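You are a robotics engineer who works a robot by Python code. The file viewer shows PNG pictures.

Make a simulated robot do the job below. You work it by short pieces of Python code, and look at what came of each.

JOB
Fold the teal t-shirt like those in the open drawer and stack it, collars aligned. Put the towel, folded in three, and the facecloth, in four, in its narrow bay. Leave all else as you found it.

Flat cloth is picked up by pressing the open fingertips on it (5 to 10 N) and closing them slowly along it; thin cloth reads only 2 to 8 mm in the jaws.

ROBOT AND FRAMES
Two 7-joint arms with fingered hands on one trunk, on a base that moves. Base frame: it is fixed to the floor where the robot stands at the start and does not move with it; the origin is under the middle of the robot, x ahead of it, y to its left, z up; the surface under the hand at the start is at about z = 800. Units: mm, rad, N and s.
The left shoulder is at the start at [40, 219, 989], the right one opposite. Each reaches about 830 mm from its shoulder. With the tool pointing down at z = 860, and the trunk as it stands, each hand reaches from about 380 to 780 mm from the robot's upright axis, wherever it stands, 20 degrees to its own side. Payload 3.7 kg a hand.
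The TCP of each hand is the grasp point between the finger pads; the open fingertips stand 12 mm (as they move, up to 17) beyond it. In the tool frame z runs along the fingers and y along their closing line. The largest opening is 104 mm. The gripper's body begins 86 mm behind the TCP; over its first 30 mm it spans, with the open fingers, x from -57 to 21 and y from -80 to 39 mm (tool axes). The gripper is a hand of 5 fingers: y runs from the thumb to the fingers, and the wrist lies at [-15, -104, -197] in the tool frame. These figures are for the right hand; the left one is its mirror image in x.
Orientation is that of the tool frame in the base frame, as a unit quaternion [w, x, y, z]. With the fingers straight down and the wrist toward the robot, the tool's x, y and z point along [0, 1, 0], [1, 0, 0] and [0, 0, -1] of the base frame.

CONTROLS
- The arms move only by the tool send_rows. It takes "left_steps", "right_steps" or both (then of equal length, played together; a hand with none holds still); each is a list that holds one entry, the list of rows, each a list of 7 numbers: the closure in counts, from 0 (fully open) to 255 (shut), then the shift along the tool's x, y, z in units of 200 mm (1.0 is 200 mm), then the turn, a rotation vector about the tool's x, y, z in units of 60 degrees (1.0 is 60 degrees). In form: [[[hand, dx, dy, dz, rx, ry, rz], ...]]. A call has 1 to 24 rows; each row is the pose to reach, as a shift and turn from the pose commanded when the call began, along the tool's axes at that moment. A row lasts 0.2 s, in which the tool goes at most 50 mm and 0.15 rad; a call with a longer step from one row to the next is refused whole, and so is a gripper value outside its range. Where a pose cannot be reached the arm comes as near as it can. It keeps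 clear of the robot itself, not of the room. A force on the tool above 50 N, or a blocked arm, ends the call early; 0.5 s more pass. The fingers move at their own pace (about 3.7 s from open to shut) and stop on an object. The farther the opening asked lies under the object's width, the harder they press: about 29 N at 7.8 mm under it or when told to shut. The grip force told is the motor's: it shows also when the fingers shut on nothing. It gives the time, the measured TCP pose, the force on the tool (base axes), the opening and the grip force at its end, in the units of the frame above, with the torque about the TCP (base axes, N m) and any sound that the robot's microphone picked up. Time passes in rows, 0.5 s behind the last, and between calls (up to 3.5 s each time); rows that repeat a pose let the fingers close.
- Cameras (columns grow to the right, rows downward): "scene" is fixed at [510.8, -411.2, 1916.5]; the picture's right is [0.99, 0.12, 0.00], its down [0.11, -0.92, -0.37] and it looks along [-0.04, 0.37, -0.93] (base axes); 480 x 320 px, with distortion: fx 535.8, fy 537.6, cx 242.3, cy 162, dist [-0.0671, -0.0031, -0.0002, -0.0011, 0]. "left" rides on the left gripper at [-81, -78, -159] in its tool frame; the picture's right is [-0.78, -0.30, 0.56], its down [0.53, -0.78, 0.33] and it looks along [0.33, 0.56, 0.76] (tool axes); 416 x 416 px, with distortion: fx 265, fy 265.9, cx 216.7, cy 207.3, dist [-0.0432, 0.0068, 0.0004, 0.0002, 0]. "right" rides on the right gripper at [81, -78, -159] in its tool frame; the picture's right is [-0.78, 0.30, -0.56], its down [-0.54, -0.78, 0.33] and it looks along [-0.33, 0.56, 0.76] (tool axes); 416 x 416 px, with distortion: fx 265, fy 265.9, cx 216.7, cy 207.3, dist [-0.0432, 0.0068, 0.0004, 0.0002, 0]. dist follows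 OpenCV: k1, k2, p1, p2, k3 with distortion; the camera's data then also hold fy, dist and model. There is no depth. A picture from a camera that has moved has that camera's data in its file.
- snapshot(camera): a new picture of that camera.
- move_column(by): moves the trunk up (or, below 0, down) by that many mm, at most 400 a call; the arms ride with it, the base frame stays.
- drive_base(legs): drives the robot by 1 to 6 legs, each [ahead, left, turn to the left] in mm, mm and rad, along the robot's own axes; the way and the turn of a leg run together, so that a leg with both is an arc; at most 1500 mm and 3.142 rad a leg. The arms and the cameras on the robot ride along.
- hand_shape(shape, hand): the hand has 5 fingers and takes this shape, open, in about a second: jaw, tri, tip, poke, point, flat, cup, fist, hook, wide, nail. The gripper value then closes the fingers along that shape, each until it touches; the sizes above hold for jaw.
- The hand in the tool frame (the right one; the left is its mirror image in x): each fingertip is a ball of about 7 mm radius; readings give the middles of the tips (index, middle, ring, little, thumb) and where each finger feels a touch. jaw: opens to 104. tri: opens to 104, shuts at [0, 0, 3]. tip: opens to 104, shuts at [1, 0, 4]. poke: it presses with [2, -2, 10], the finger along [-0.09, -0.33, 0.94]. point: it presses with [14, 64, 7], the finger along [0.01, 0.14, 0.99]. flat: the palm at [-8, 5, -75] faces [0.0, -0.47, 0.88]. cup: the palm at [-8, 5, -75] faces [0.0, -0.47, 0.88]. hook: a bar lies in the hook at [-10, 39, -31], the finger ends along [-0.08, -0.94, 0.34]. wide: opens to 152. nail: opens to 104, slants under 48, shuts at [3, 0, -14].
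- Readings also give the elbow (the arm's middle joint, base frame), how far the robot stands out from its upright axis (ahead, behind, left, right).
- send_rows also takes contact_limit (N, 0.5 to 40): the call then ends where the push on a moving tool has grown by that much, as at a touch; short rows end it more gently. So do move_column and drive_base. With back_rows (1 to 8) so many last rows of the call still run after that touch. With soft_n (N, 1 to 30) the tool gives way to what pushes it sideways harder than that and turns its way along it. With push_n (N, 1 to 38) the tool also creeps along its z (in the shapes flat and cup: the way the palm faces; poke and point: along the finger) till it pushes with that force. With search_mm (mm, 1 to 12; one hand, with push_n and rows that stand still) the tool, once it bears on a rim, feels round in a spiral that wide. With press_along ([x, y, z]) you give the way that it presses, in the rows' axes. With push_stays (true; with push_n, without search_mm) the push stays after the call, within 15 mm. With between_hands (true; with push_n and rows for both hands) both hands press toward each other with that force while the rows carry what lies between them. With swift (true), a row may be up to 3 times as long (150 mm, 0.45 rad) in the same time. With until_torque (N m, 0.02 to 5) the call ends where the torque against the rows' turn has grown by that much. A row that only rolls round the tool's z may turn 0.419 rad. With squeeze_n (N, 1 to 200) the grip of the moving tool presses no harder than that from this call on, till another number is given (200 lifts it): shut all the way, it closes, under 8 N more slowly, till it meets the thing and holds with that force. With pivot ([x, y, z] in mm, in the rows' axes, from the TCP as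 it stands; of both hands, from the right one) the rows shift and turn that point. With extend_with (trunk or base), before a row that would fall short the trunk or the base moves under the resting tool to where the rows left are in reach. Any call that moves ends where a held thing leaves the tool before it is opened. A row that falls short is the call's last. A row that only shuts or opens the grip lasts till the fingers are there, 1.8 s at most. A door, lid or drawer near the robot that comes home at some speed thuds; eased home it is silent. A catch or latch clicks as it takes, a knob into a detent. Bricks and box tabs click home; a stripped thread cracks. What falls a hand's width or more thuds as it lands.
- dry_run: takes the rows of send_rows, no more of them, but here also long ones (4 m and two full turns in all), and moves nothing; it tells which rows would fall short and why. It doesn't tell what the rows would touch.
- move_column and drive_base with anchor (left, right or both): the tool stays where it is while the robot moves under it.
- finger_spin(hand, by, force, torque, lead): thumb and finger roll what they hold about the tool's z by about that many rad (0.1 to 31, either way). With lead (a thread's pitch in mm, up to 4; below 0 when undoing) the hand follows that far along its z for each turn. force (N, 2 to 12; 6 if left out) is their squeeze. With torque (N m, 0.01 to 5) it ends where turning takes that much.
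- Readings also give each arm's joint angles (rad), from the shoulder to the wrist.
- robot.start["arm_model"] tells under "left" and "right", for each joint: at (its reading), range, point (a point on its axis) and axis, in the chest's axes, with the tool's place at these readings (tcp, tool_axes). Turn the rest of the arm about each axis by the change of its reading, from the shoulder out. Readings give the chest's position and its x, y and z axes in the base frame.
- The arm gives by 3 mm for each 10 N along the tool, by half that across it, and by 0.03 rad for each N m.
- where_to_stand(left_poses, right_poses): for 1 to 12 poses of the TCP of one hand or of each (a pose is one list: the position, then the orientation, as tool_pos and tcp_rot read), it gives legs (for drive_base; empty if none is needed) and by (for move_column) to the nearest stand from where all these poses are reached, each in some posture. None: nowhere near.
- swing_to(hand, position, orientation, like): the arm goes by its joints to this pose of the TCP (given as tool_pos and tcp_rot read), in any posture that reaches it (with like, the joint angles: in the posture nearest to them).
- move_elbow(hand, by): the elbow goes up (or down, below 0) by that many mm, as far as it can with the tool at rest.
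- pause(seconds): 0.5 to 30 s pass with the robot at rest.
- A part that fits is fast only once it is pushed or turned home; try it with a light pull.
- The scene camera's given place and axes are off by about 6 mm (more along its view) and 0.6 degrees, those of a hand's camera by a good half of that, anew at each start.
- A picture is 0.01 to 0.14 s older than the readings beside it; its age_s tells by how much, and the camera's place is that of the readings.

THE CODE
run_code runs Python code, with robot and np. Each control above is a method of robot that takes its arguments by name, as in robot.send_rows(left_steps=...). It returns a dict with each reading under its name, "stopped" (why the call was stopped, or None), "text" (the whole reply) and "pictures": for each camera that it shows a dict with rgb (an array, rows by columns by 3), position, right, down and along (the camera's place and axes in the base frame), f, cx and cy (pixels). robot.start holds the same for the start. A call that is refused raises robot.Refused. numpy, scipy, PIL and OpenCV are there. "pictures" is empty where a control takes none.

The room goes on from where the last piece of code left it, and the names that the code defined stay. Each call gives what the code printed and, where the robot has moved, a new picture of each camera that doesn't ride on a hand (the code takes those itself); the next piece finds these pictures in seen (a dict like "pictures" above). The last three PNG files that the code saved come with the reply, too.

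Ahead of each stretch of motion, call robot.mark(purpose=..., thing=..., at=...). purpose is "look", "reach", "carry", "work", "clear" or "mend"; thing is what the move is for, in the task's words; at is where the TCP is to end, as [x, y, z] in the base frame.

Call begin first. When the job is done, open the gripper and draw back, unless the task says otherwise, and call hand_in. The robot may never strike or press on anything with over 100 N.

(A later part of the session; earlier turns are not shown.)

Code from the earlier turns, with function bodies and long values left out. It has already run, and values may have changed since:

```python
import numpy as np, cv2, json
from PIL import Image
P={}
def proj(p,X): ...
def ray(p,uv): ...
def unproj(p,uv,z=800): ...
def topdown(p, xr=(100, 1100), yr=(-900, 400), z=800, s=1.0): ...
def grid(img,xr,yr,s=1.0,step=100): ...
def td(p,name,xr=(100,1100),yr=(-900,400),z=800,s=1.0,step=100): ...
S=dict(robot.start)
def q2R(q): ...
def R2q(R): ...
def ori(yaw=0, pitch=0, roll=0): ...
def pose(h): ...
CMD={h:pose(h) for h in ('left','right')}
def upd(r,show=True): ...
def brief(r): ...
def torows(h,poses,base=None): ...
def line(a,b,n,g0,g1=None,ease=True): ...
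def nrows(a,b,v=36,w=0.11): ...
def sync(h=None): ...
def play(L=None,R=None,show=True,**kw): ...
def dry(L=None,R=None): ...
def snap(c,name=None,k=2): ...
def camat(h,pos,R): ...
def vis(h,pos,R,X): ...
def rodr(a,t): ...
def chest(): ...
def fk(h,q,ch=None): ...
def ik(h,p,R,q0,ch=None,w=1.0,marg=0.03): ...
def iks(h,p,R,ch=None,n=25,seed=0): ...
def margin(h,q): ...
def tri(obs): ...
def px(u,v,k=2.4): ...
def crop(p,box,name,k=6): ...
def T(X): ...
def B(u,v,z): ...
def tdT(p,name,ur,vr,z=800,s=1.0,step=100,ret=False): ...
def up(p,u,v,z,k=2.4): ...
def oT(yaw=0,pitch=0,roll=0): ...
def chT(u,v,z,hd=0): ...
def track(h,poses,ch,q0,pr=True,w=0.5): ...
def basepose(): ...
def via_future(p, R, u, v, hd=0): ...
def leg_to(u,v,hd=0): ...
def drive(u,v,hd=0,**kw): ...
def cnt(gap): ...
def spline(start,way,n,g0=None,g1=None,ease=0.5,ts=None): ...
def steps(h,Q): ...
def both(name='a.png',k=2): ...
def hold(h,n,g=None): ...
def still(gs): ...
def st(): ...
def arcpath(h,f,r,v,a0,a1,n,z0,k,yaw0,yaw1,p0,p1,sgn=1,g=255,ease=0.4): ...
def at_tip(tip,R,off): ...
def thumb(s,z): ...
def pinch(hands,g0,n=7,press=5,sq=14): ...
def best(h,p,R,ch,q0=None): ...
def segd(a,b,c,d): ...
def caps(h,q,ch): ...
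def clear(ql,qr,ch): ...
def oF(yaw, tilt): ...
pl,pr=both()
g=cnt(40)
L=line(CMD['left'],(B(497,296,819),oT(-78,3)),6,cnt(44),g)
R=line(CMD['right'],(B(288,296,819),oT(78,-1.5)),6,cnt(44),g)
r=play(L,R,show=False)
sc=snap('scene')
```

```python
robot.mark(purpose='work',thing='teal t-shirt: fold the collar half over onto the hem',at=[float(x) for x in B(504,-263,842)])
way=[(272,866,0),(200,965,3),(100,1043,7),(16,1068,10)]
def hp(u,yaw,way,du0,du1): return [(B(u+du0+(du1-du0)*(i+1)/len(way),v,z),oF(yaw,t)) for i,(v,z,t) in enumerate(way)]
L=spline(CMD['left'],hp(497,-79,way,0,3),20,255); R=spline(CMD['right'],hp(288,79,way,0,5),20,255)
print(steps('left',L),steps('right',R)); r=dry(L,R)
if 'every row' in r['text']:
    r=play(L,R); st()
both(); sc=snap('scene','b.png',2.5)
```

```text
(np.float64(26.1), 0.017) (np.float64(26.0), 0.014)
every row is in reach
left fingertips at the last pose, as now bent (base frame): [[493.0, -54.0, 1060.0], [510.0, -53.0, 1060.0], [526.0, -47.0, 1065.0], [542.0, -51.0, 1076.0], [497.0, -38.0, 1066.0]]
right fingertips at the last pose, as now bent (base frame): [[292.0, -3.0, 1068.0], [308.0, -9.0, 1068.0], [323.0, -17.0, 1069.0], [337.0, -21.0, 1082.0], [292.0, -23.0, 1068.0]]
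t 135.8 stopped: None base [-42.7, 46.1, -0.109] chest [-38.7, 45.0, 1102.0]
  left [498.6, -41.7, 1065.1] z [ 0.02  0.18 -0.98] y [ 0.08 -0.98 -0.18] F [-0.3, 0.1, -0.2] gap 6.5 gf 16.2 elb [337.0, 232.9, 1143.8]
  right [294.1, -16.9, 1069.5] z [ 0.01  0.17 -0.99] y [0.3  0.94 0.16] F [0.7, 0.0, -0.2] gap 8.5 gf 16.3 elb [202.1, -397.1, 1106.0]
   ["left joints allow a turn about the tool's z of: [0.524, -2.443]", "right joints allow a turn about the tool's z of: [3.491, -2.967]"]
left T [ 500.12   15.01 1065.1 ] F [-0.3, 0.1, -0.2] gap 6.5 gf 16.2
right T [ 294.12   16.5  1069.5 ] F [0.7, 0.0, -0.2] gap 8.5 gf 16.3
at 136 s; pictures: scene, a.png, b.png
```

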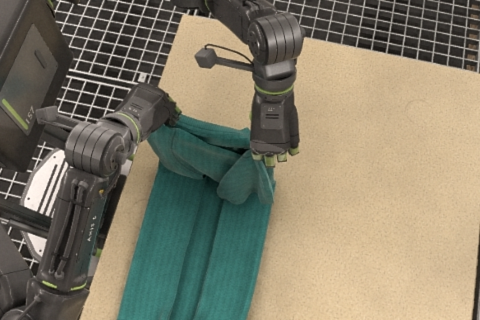

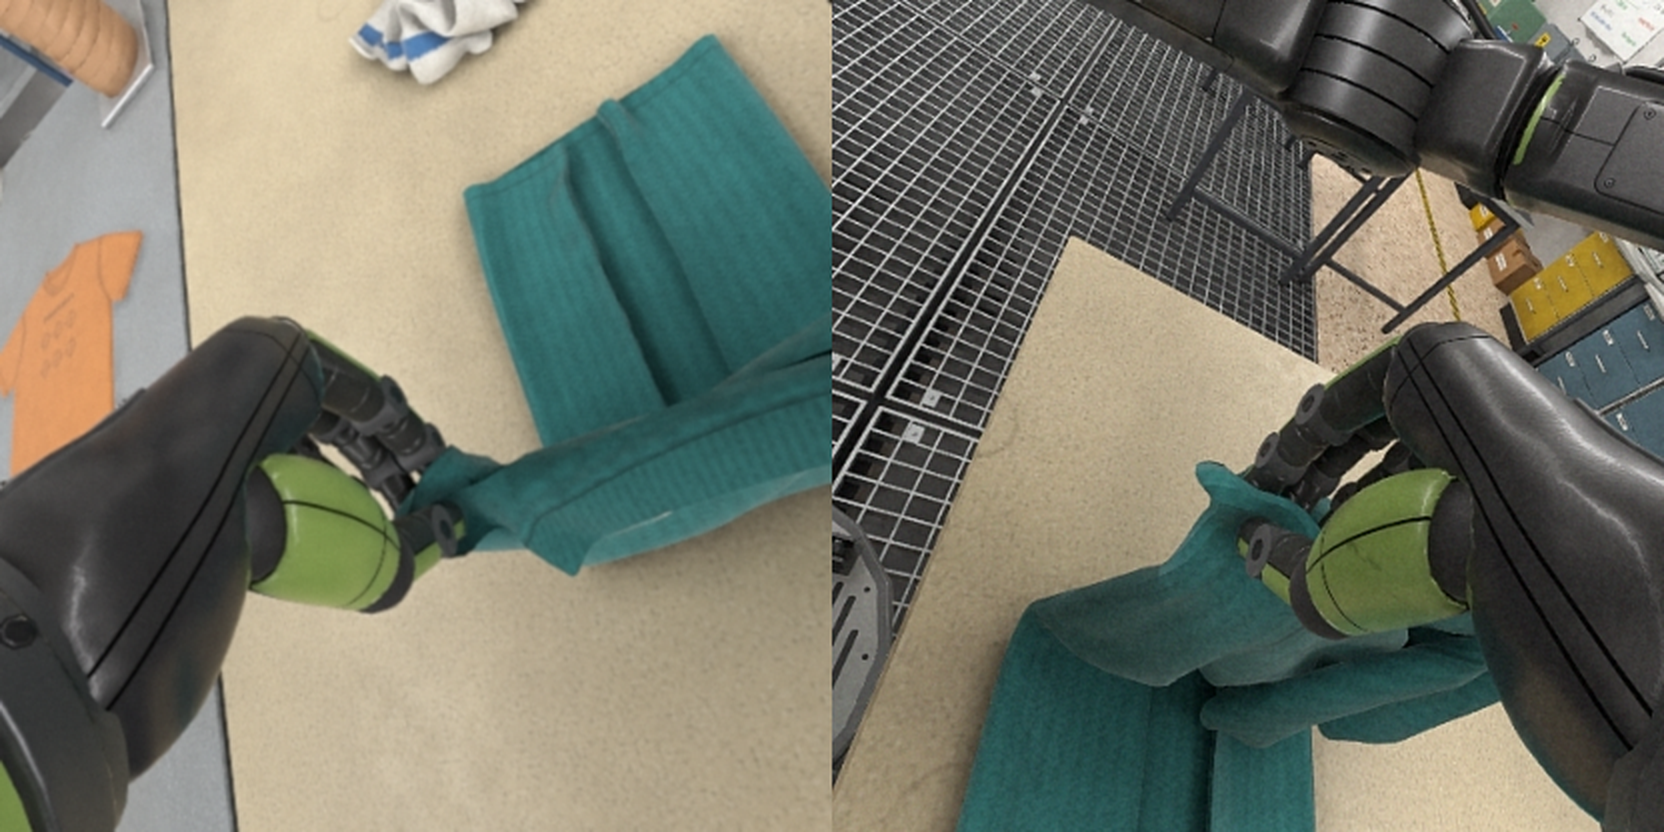

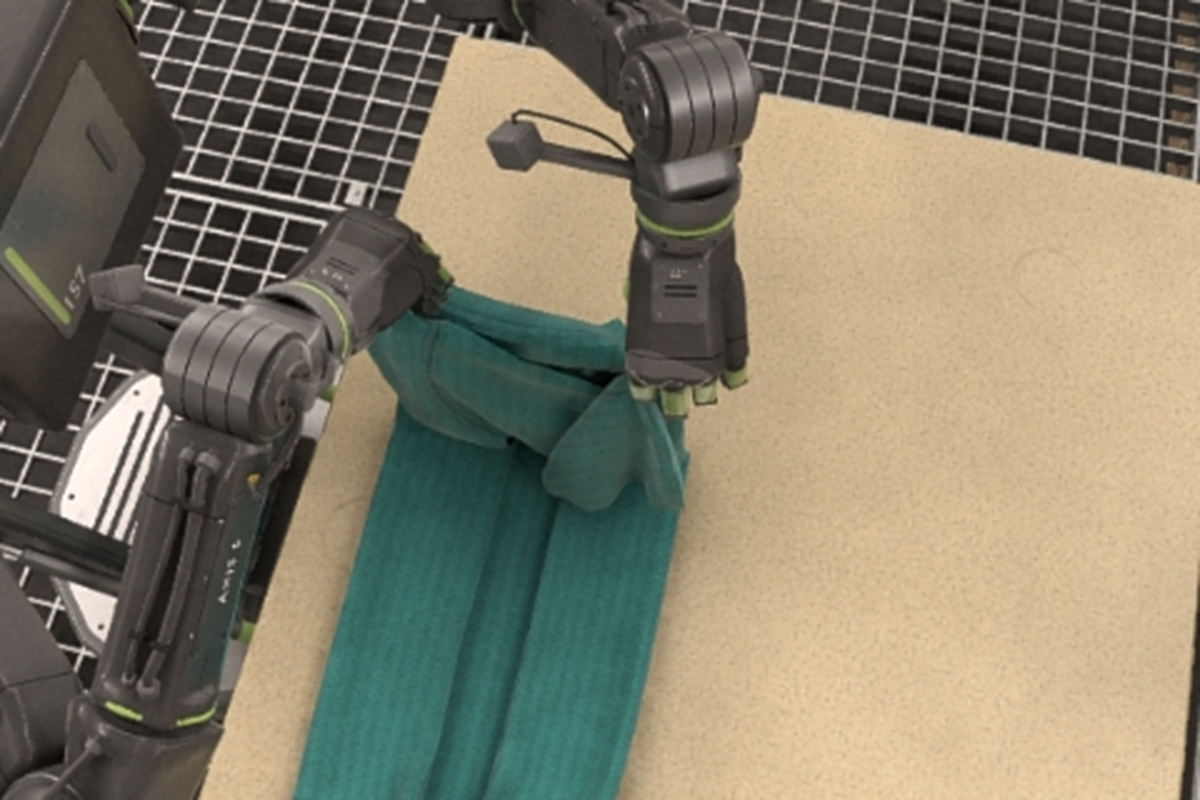

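```python
pl=P['left']; print('hem',up(pl,467,188,806,2),up(pl,710,35,806,2),up(pl,590,115,803,2))
tdT(pl,'c.png',(200,650),(-600,0),z=806,s=1.6,step=50)
r=drive(-52,-195,anchor='both'); st(); print(S['left_joint angles'],S['right_joint angles'])
both(); sc=snap('scene','b.png',2.5)
```

```text
hem [ 523.35 -337.6   806.  ] [ 282.04 -333.7   806.  ] [ 391.58 -333.16  803.  ]
leg [  -4.88 -235.96   -0.  ]
t 142.2 stopped: None base [-72.2, -191.3, -0.117] chest [-70.6, -190.7, 1102.1]
  left [498.7, -43.3, 1065.1] z [ 0.02  0.18 -0.98] y [ 0.08 -0.98 -0.18] F [-0.1, -0.1, -0.2] gap 6.5 gf 15.6 elb [281.9, 147.1, 1126.0]
  right [294.8, -18.6, 1069.4] z [ 0.02  0.17 -0.99] y [0.29 0.94 0.17] F [0.7, -0.3, 0.0] gap 8.5 gf 15.9 elb [253.8, -431.9, 1148.0]
base T [ -50.08 -198.24    0.  ] -0.20360620303063176
left T [ 500.4    13.43 1065.1 ] F [-0.1, -0.1, -0.2] gap 6.5 gf 15.6
right T [ 295.01   14.89 1069.4 ] F [0.7, -0.3, 0.0] gap 8.5 gf 15.9
[1.613, 0.579, -0.969, 1.127, 1.658, -1.803, -0.768] [1.693, -0.002, -1.222, 1.648, 1.504, -1.117, 0.333]
at 143 s; pictures: scene, c.png, a.png, b.png
```

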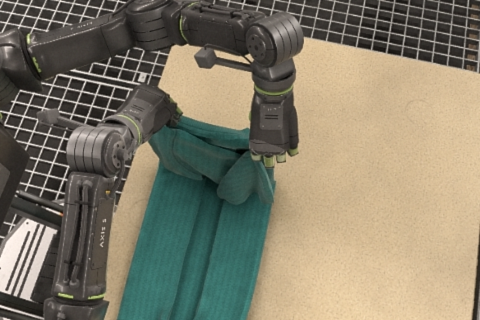

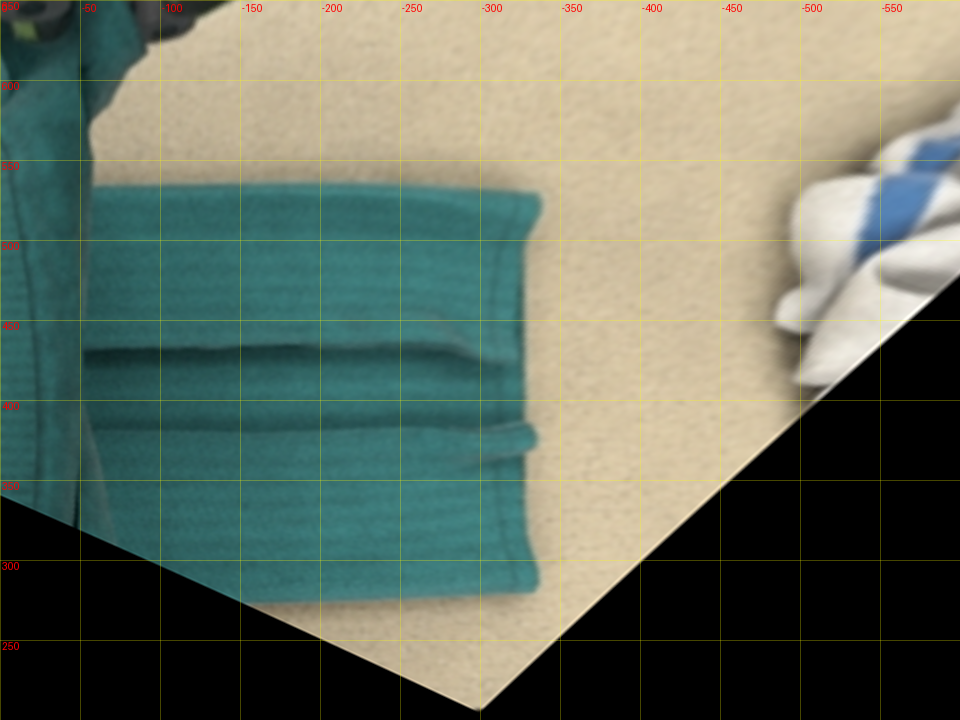

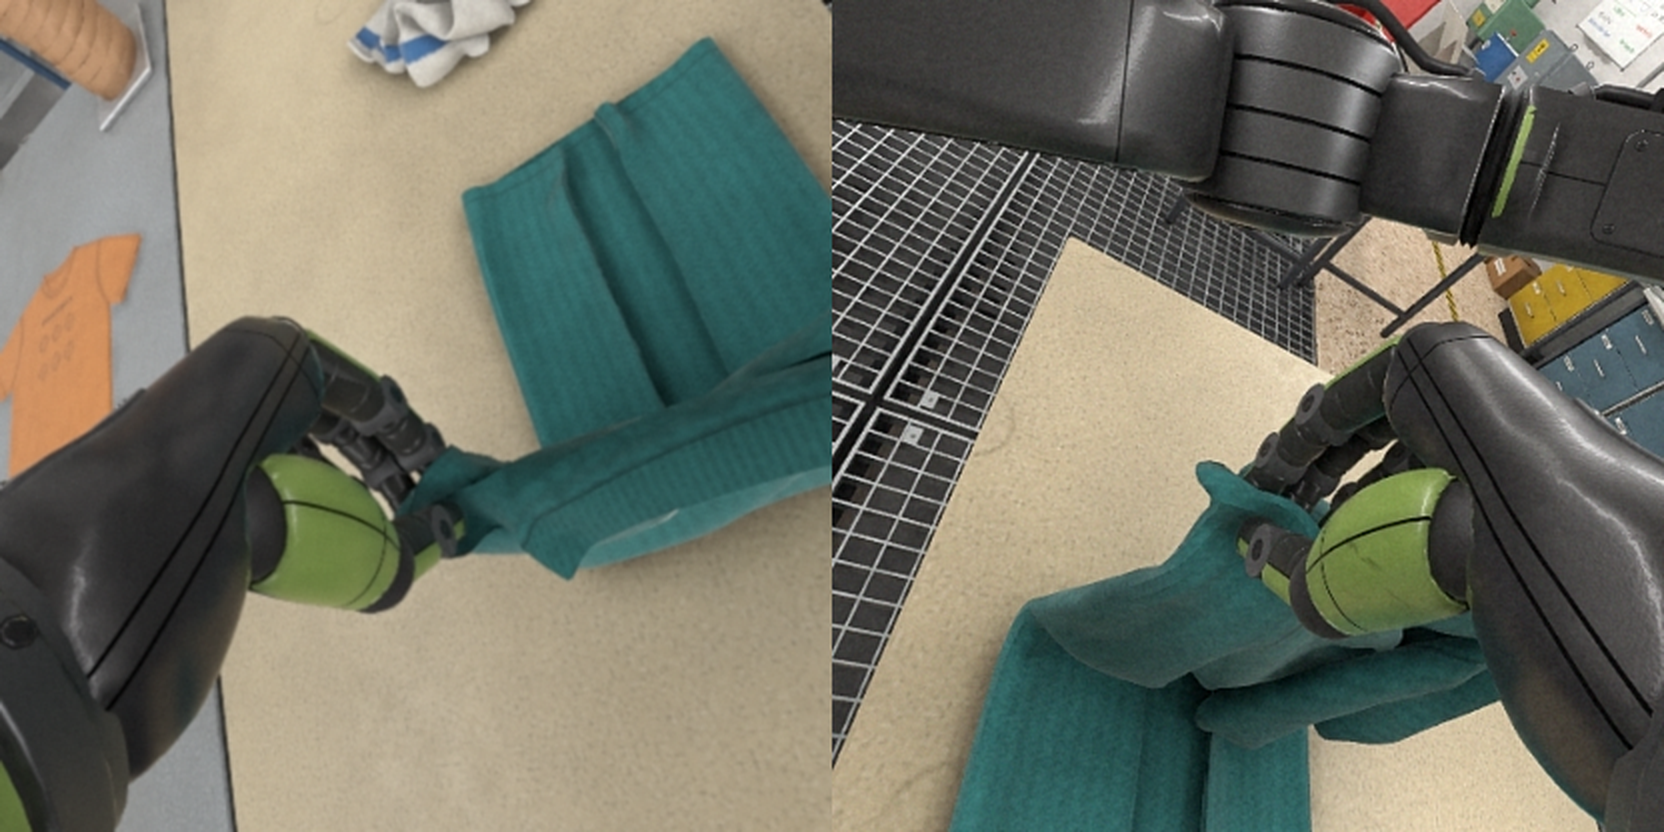

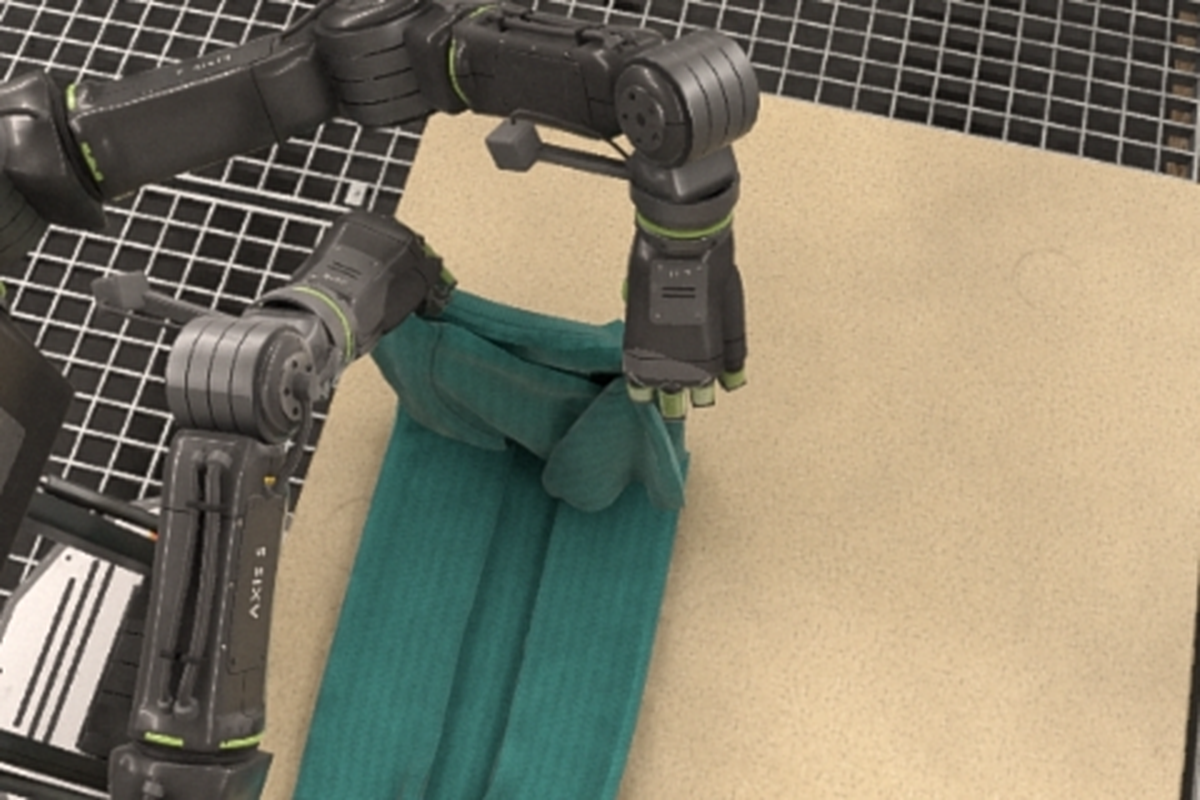

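```python
way=[(-50,1040,14),(-130,968,20),(-210,890,26),(-264,846,30)]
L=spline(CMD['left'],[(B(u,v,z),oF(-82,t)) for u,(v,z,t) in zip((508,515,513,509),way)],20,255)
R=spline(CMD['right'],[(B(u,v,z),oF(82,t)) for u,(v,z,t) in zip((301,307,305,301),way)],20,255)
print(steps('left',L),steps('right',R)); r=dry(L,R)
if 'every row' in r['text']:
    r=play(L,R); st()
pl,pr=both(); sc=snap('scene'); tdT(sc,'b.png',(150,700),(-350,150),z=815,s=1.8,step=50)
Image.fromarray(np.hstack([np.array(grid(tdT(p,None,(200,620),(-420,80),z=812,s=1.6,ret=True),(200,620),(-420,80),1.6,50)) for p in (pl,pr)])).save('c.png')
```

```text
(np.float64(23.3), 0.022) (np.float64(23.5), 0.023)
every row is in reach
left fingertips at the last pose, as now bent (base frame): [[471.0, -330.0, 837.0], [487.0, -329.0, 840.0], [503.0, -326.0, 846.0], [518.0, -335.0, 856.0], [474.0, -318.0, 847.0]]
right fingertips at the last pose, as now bent (base frame): [[266.0, -286.0, 848.0], [282.0, -290.0, 848.0], [298.0, -298.0, 847.0], [311.0, -306.0, 858.0], [268.0, -303.0, 842.0]]
t 147.0 stopped: None base [-72.2, -191.3, -0.115] chest [-71.7, -194.5, 1106.0]
  left [475.8, -322.5, 846.6] z [ 0.06  0.5  -0.87] y [ 0.05 -0.87 -0.49] F [-0.5, 0.3, 0.0] gap 6.3 gf 16.3 elb [282.9, -103.1, 1076.0]
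  right [269.2, -298.5, 846.4] z [ 0.06  0.49 -0.87] y [0.24 0.84 0.49] F [1.7, 0.1, 0.2] gap 5.2 gf 16.2 elb [36.0, -690.1, 979.0]
   ["left joints allow a turn about the tool's z of: [0.0, -1.745]", "right joints allow a turn about the tool's z of: [0.175, -2.967]"]
left T [ 509.25 -266.56  846.6 ] F [-0.5, 0.3, 0.0] gap 6.3 gf 16.3
right T [ 301.26 -266.11  846.4 ] F [1.7, 0.1, 0.2] gap 5.2 gf 16.2
at 149 s; pictures: scene, a.png, b.png, c.png
```

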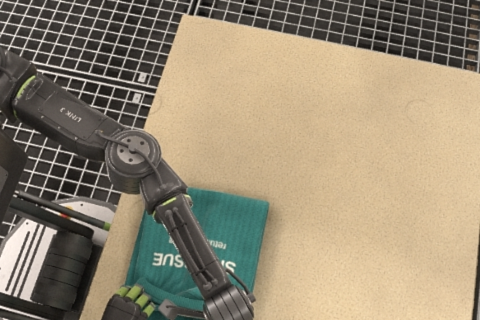

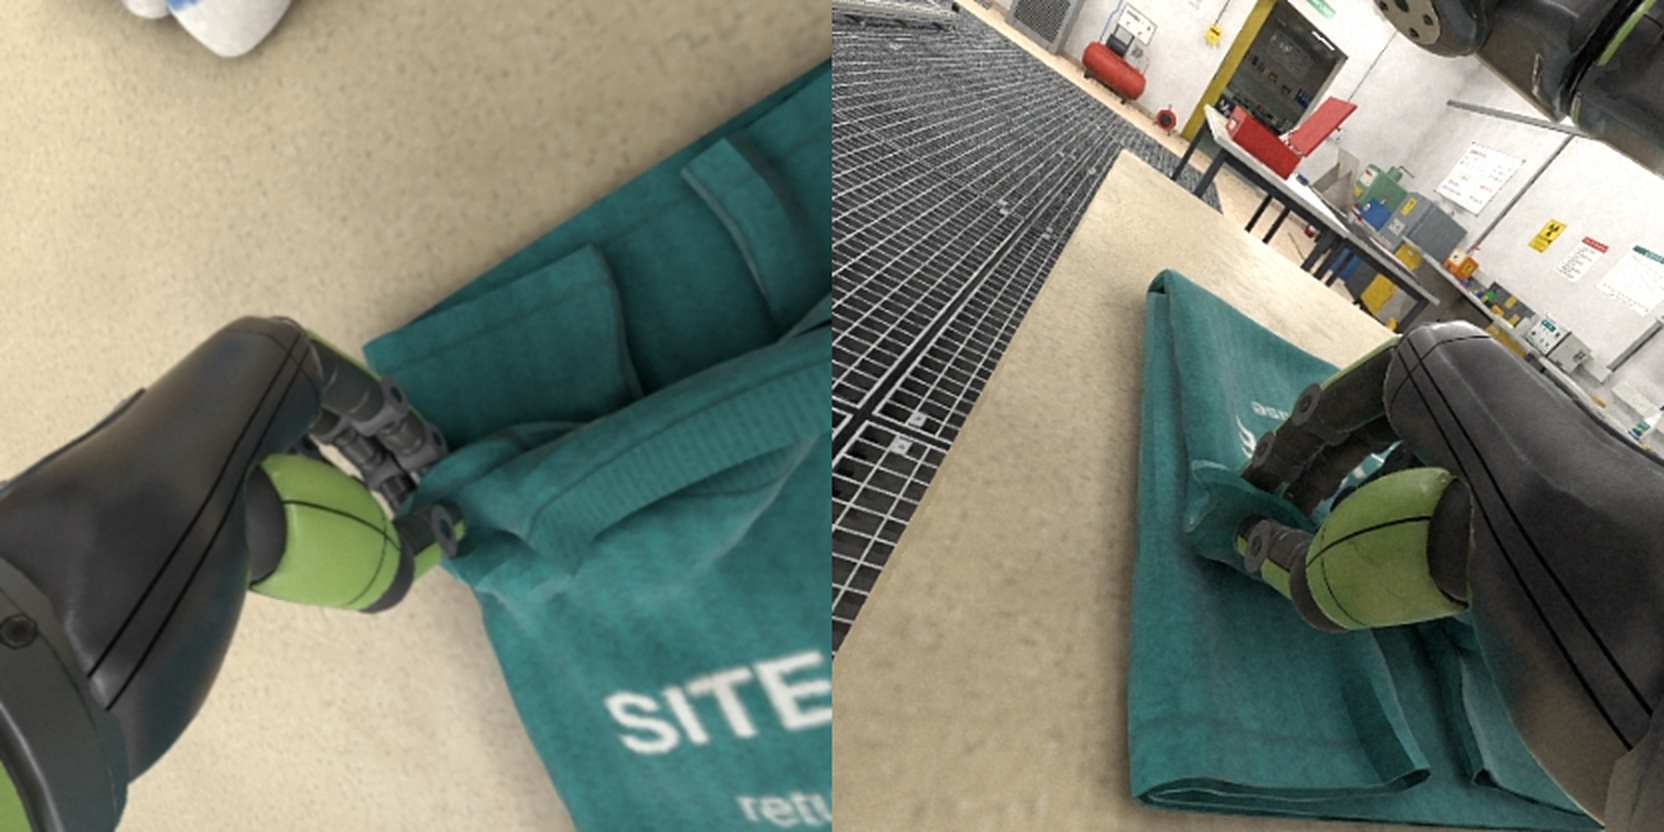

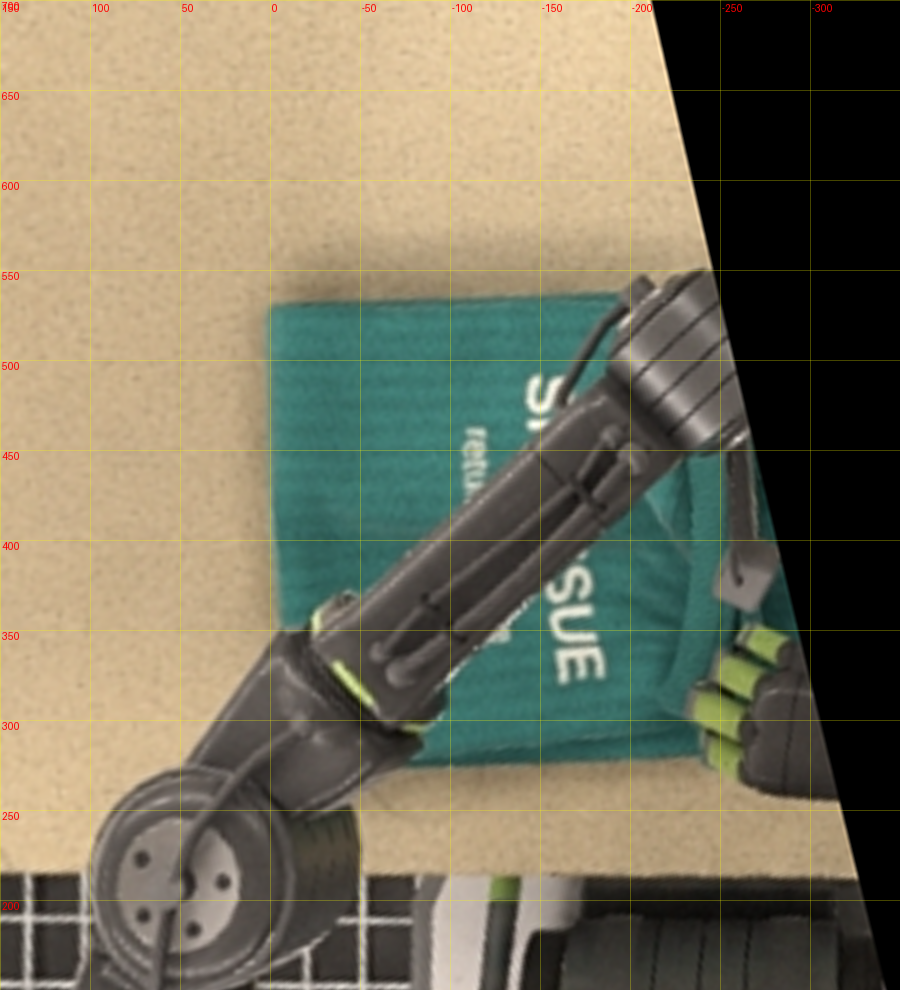

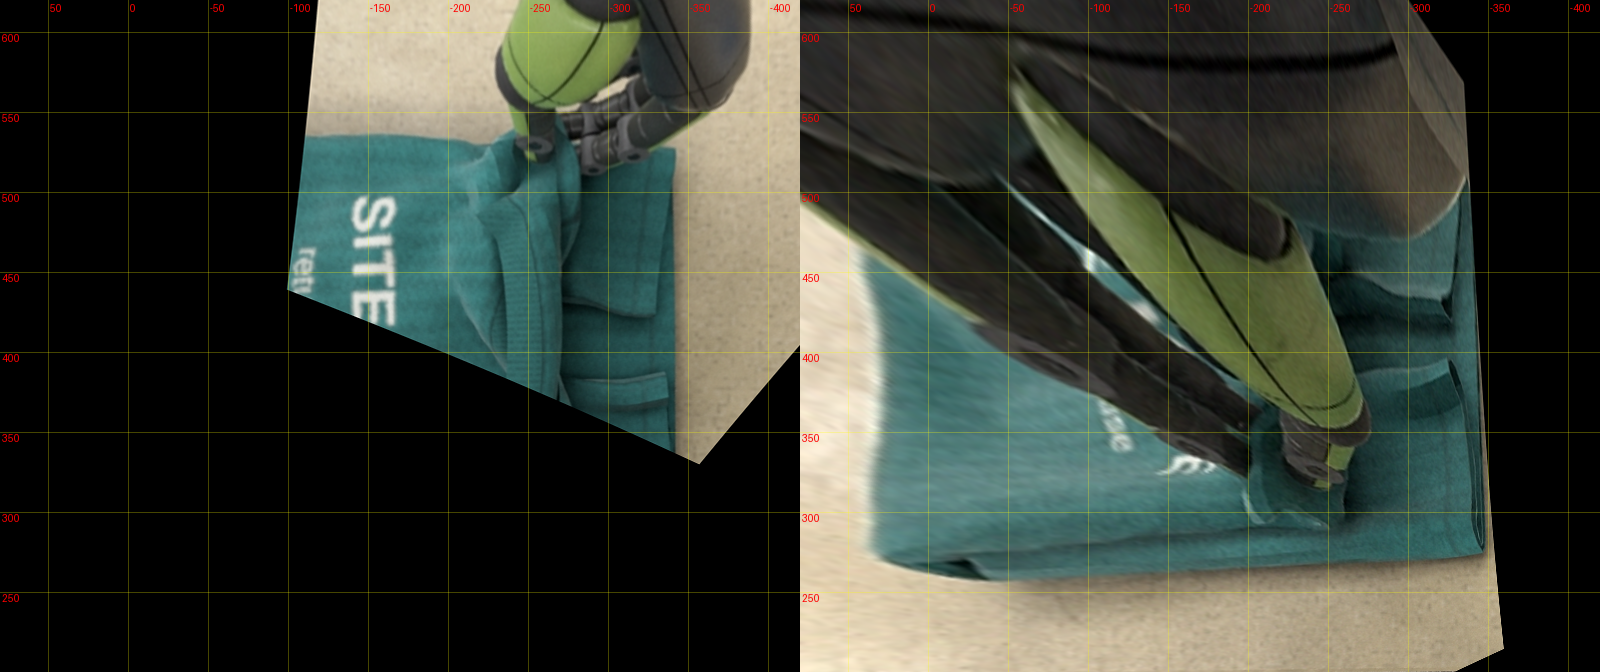

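```python
L=line(CMD['left'],(B(507,-276,843),oF(-82,30)),3,255); R=line(CMD['right'],(B(296,-276,841),oF(82,30)),3,255)
g=cnt(32)
L+=line((L[-1][0],L[-1][1]),(B(507,-276,843),oF(-82,24)),6,225,g); R+=line((R[-1][0],R[-1][1]),(B(296,-276,841),oF(82,24)),6,225,g)
robot.mark(purpose='clear',thing='shoulders of the folded teal t-shirt',at=[float(x) for x in B(507,-276,843)])
r=play(L,R); st(); print(S['left_fingertips'],S['right_fingertips'])
pl,pr=both(); sc=snap('scene'); tdT(sc,'b.png',(150,700),(-350,150),z=815,s=1.8,step=50)
```

```text
t 151.1 stopped: None base [-72.2, -191.3, -0.117] chest [-71.6, -194.3, 1106.0]
  left [472.3, -331.6, 842.8] z [ 0.04  0.41 -0.91] y [ 0.03 -0.91 -0.4 ] F [0.0, 0.3, 0.1] gap 31.2 gf 0.1 elb [287.9, -87.0, 1067.1]
  right [262.4, -307.5, 840.7] z [ 0.05  0.41 -0.91] y [0.24 0.88 0.41] F [0.8, -0.2, 0.1] gap 31.9 gf 0.1 elb [37.0, -693.9, 989.9]
   ["left joints allow a turn about the tool's z of: [0.175, -1.745]", "right joints allow a turn about the tool's z of: [0.175, -3.142]"]
left T [ 506.8 -276.   842.8] F [0.0, 0.3, 0.1] gap 31.2 gf 0.1
right T [ 295.52 -275.82  840.7 ] F [0.8, -0.2, 0.1] gap 31.9 gf 0.1
[[-6.0, 22.9, 3.6], [11.2, 22.8, 4.0], [27.3, 23.7, 0.5], [42.3, 24.4, -12.1], [0.4, -24.3, 3.0]] [[6.2, 23.2, 4.2], [-10.7, 22.8, 3.9], [-28.2, 23.4, -0.3], [-42.7, 24.6, -12.0], [-0.3, -23.8, 3.6]]
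at 151 s; pictures: scene, a.png, b.png
```

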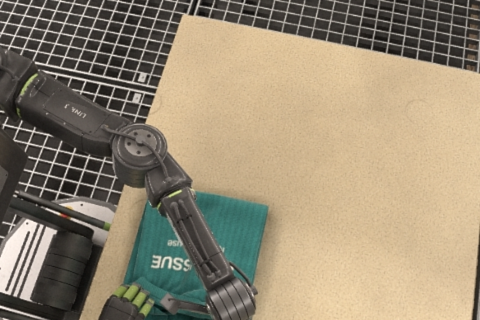

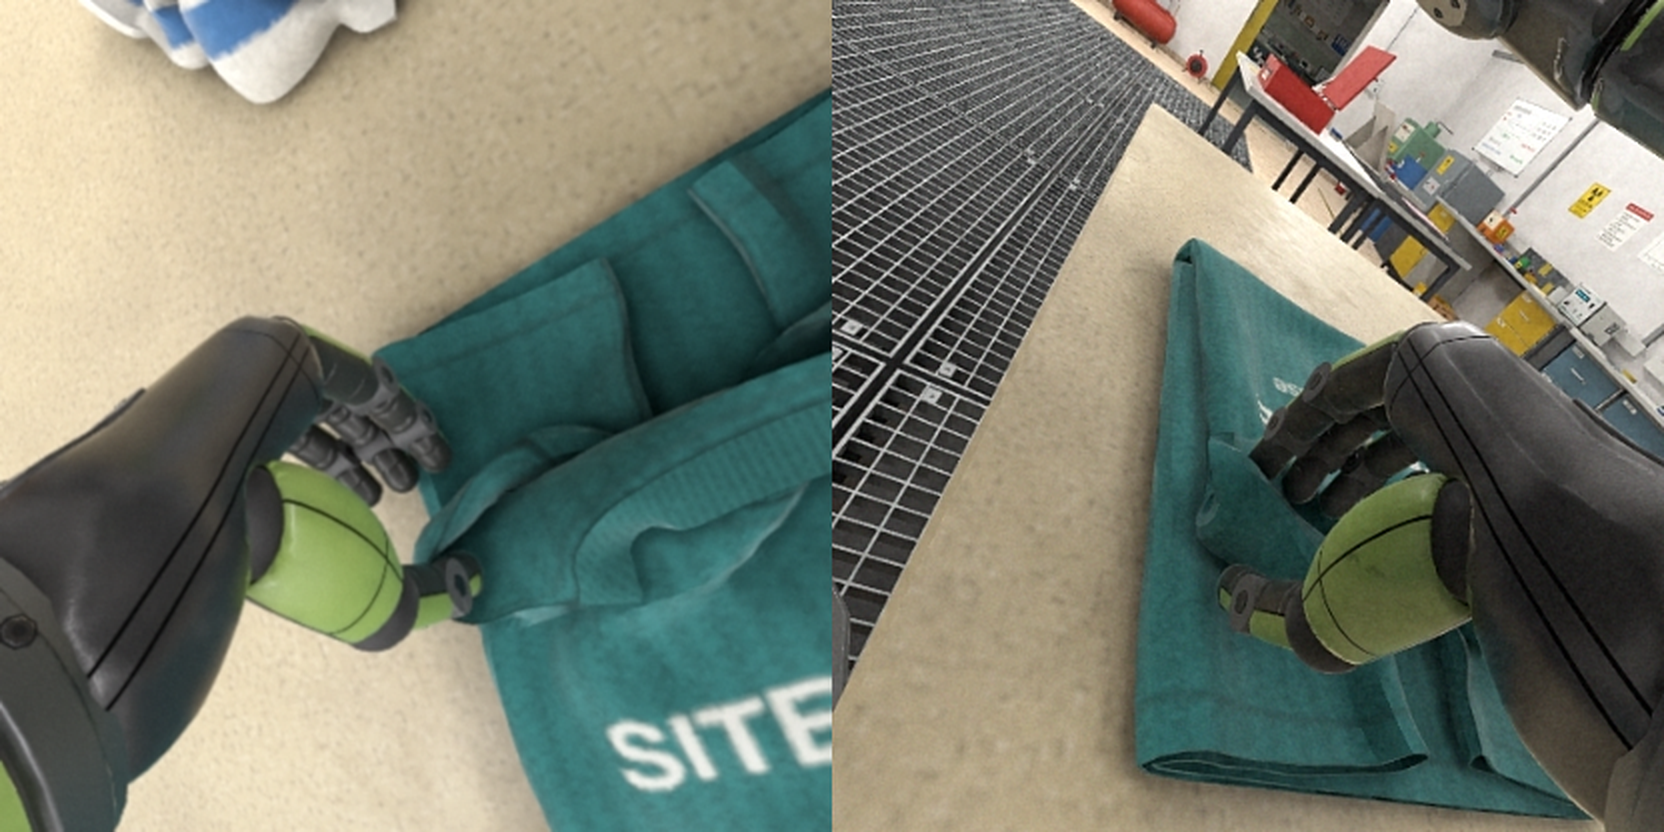

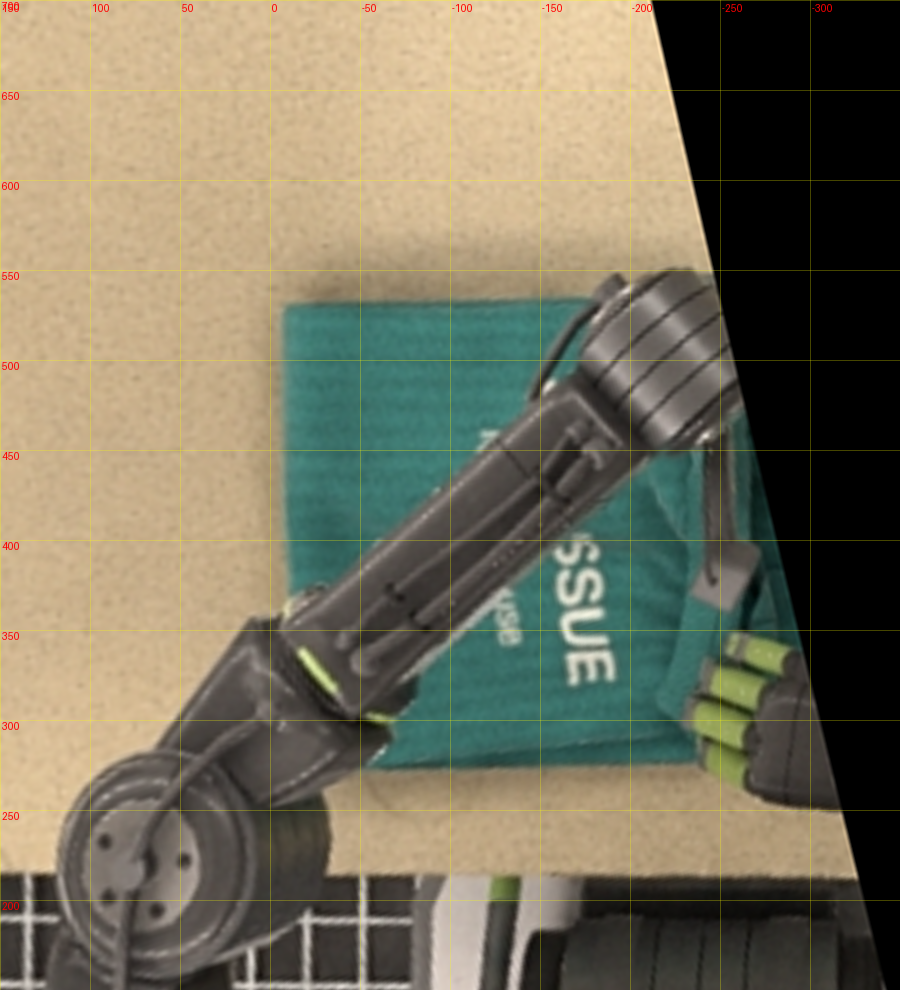

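```python
robot.mark(purpose='work',thing='folded teal t-shirt: turn the curled collar flat',at=[float(x) for x in B(485,-350,845)])
L=spline(CMD['left'],[(B(503,-268,866),oF(-80,15)),(B(487,-212,868),oT(-80,14))],10,g); R=spline(CMD['right'],[(B(299,-270,864),oF(80,15)),(B(316,-212,868),oT(76,-10))],10,g)
print(steps('left',L),steps('right',R)); r=dry(L,R)
PL0,PR0=P['left'],P['right']
if 'every row' in r['text']:
    r=play(L,R); st()
pl,pr=both(); sc=snap('scene'); tdT(sc,'b.png',(150,700),(-350,150),z=822,s=1.8,step=50)
Image.fromarray(np.hstack([np.array(grid(tdT(p,None,(200,620),(-420,80),z=822,s=1.6,ret=True),(200,620),(-420,80),1.6,50)) for p in (pl,pr)])).save('c.png')
```

```text
(np.float64(10.2), 0.088) (np.float64(11.1), 0.078)
every row is in reach
left fingertips at the last pose, as now bent (base frame): [[455.0, -289.0, 870.0], [472.0, -288.0, 870.0], [488.0, -287.0, 874.0], [503.0, -284.0, 886.0], [458.0, -243.0, 859.0]]
right fingertips at the last pose, as now bent (base frame): [[292.0, -223.0, 859.0], [308.0, -229.0, 859.0], [324.0, -235.0, 863.0], [340.0, -236.0, 875.0], [282.0, -269.0, 869.0]]
t 154.2 stopped: None base [-72.2, -191.3, -0.115] chest [-71.2, -192.5, 1103.1]
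  left [460.3, -264.1, 868.2] z [ 0.02 -0.24 -0.97] y [ 0.06 -0.97  0.24] F [-0.2, -0.1, 0.0] gap 31.6 gf 0.0 elb [277.0, 109.1, 995.1]
  right [290.2, -246.0, 867.0] z [-0.06 -0.17 -0.98] y [ 0.34  0.92 -0.18] F [0.4, -0.3, 0.4] gap 31.9 gf 0.0 elb [194.1, -591.9, 1031.9]
   ["left joints allow a turn about the tool's z of: [1.222, -3.665]", "right joints allow a turn about the tool's z of: [2.967, -3.142]"]
left T [ 487.24 -210.29  868.2 ] F [-0.2, -0.1, 0.0] gap 31.6 gf 0.0
right T [ 316.18 -211.57  867.  ] F [0.4, -0.3, 0.4] gap 31.9 gf 0.0
at 155 s; pictures: scene, a.png, b.png, c.png
```

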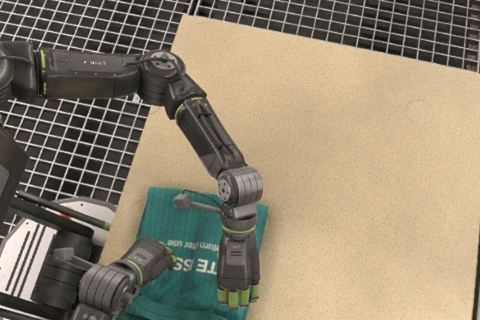

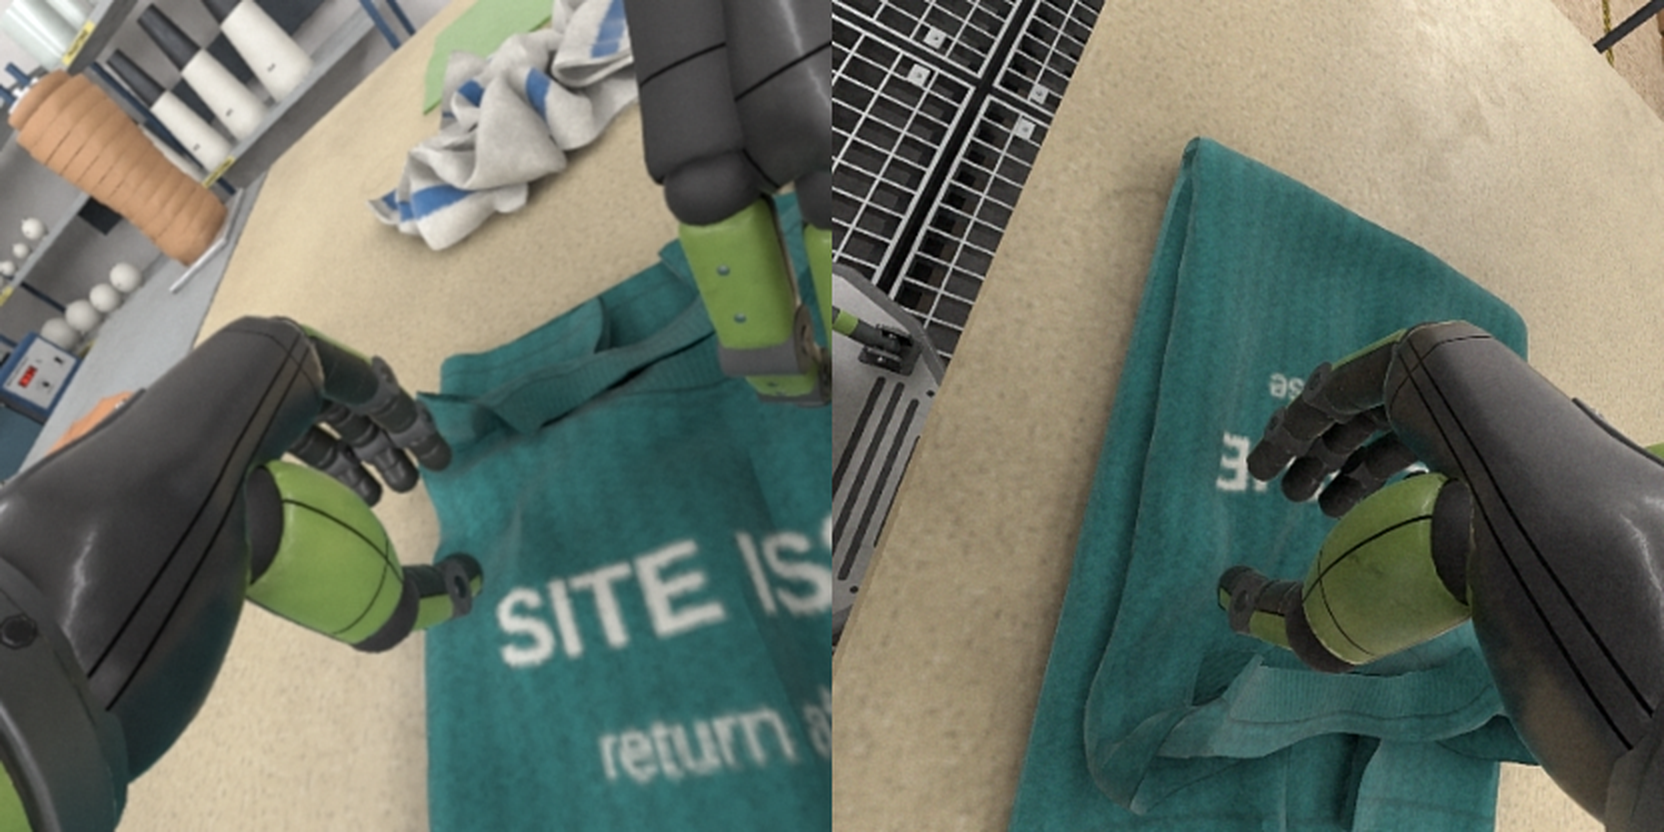

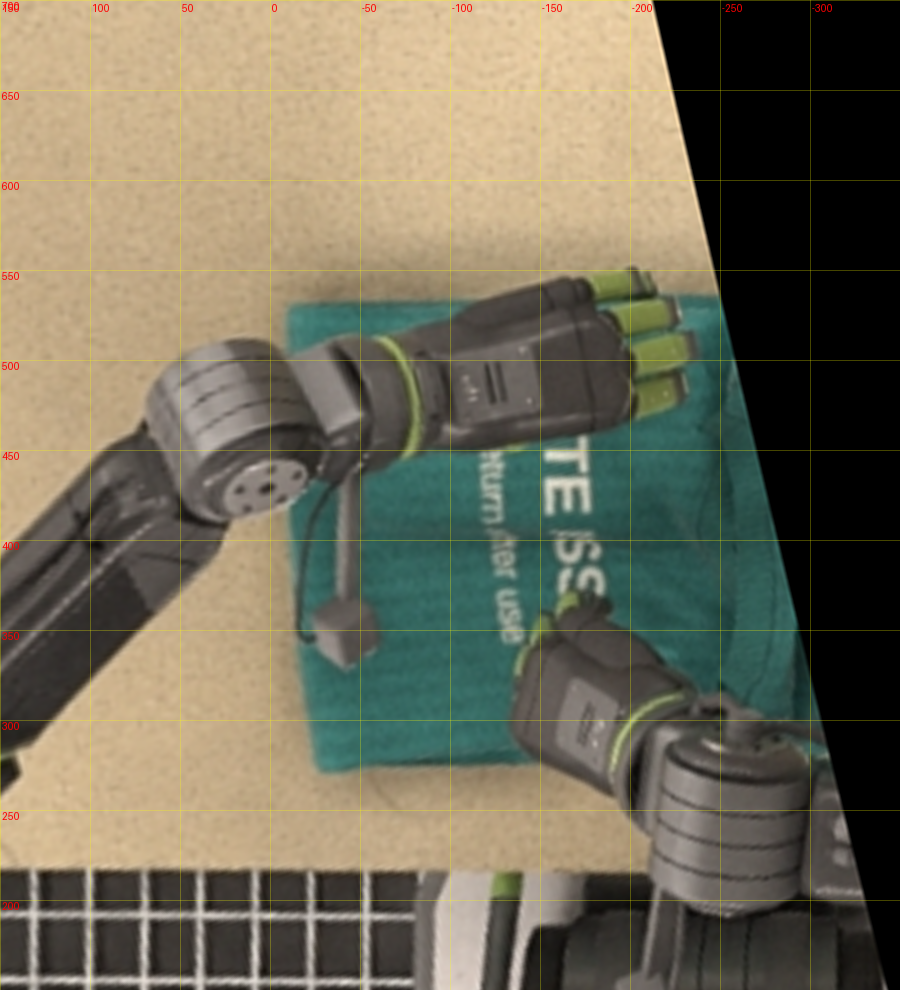

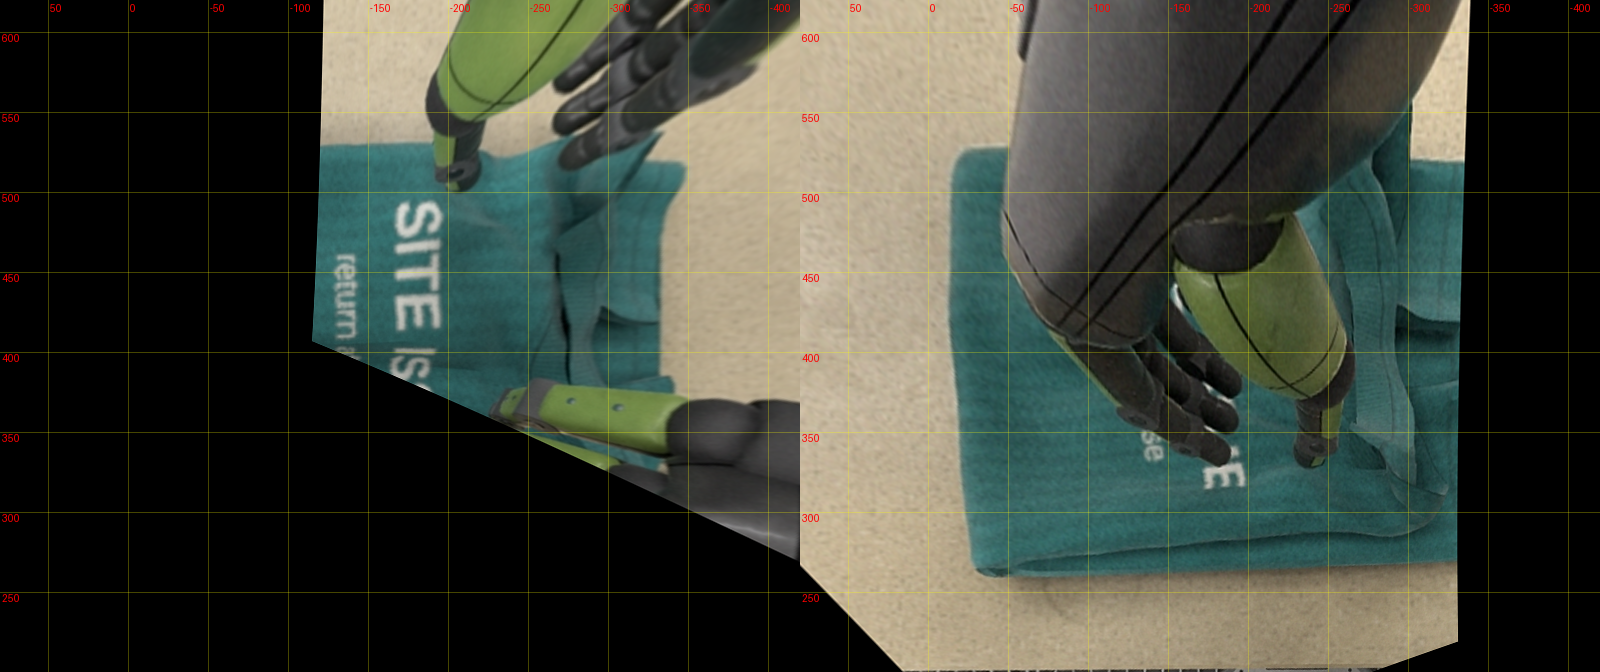

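```python
for nm,a,b in [('I bottom',(687,735),(578,645)),('T top',(722,675),(605,572)),('collar tip',(640,603),(523,433)),('r',(745,822),(606,780))]:
    x,e=tri([(PL0,px(*a,2)),(P['left'],px(*b,2))]); print(nm,T(x),e)
sc=P['scene']; snap('scene','a.png',3)
x,e=tri([(sc,px(537,728,3)),(P['left'],px(825,606,2))]); print(T(x),e)
```

```text
I bottom [ 464.44 -170.86  818.91] [0.3, 0.3]
T top [ 445.2  -190.73  825.94] [1.1, 1.1]
collar tip [ 450.76 -232.06  864.32] [0.9, 0.9]
r [ 463.49 -131.58  810.32] [2.5, 2.5]
[ 383.39 -143.98  897.89] [4.0, 4.0]
at 155 s; pictures: a.png
```

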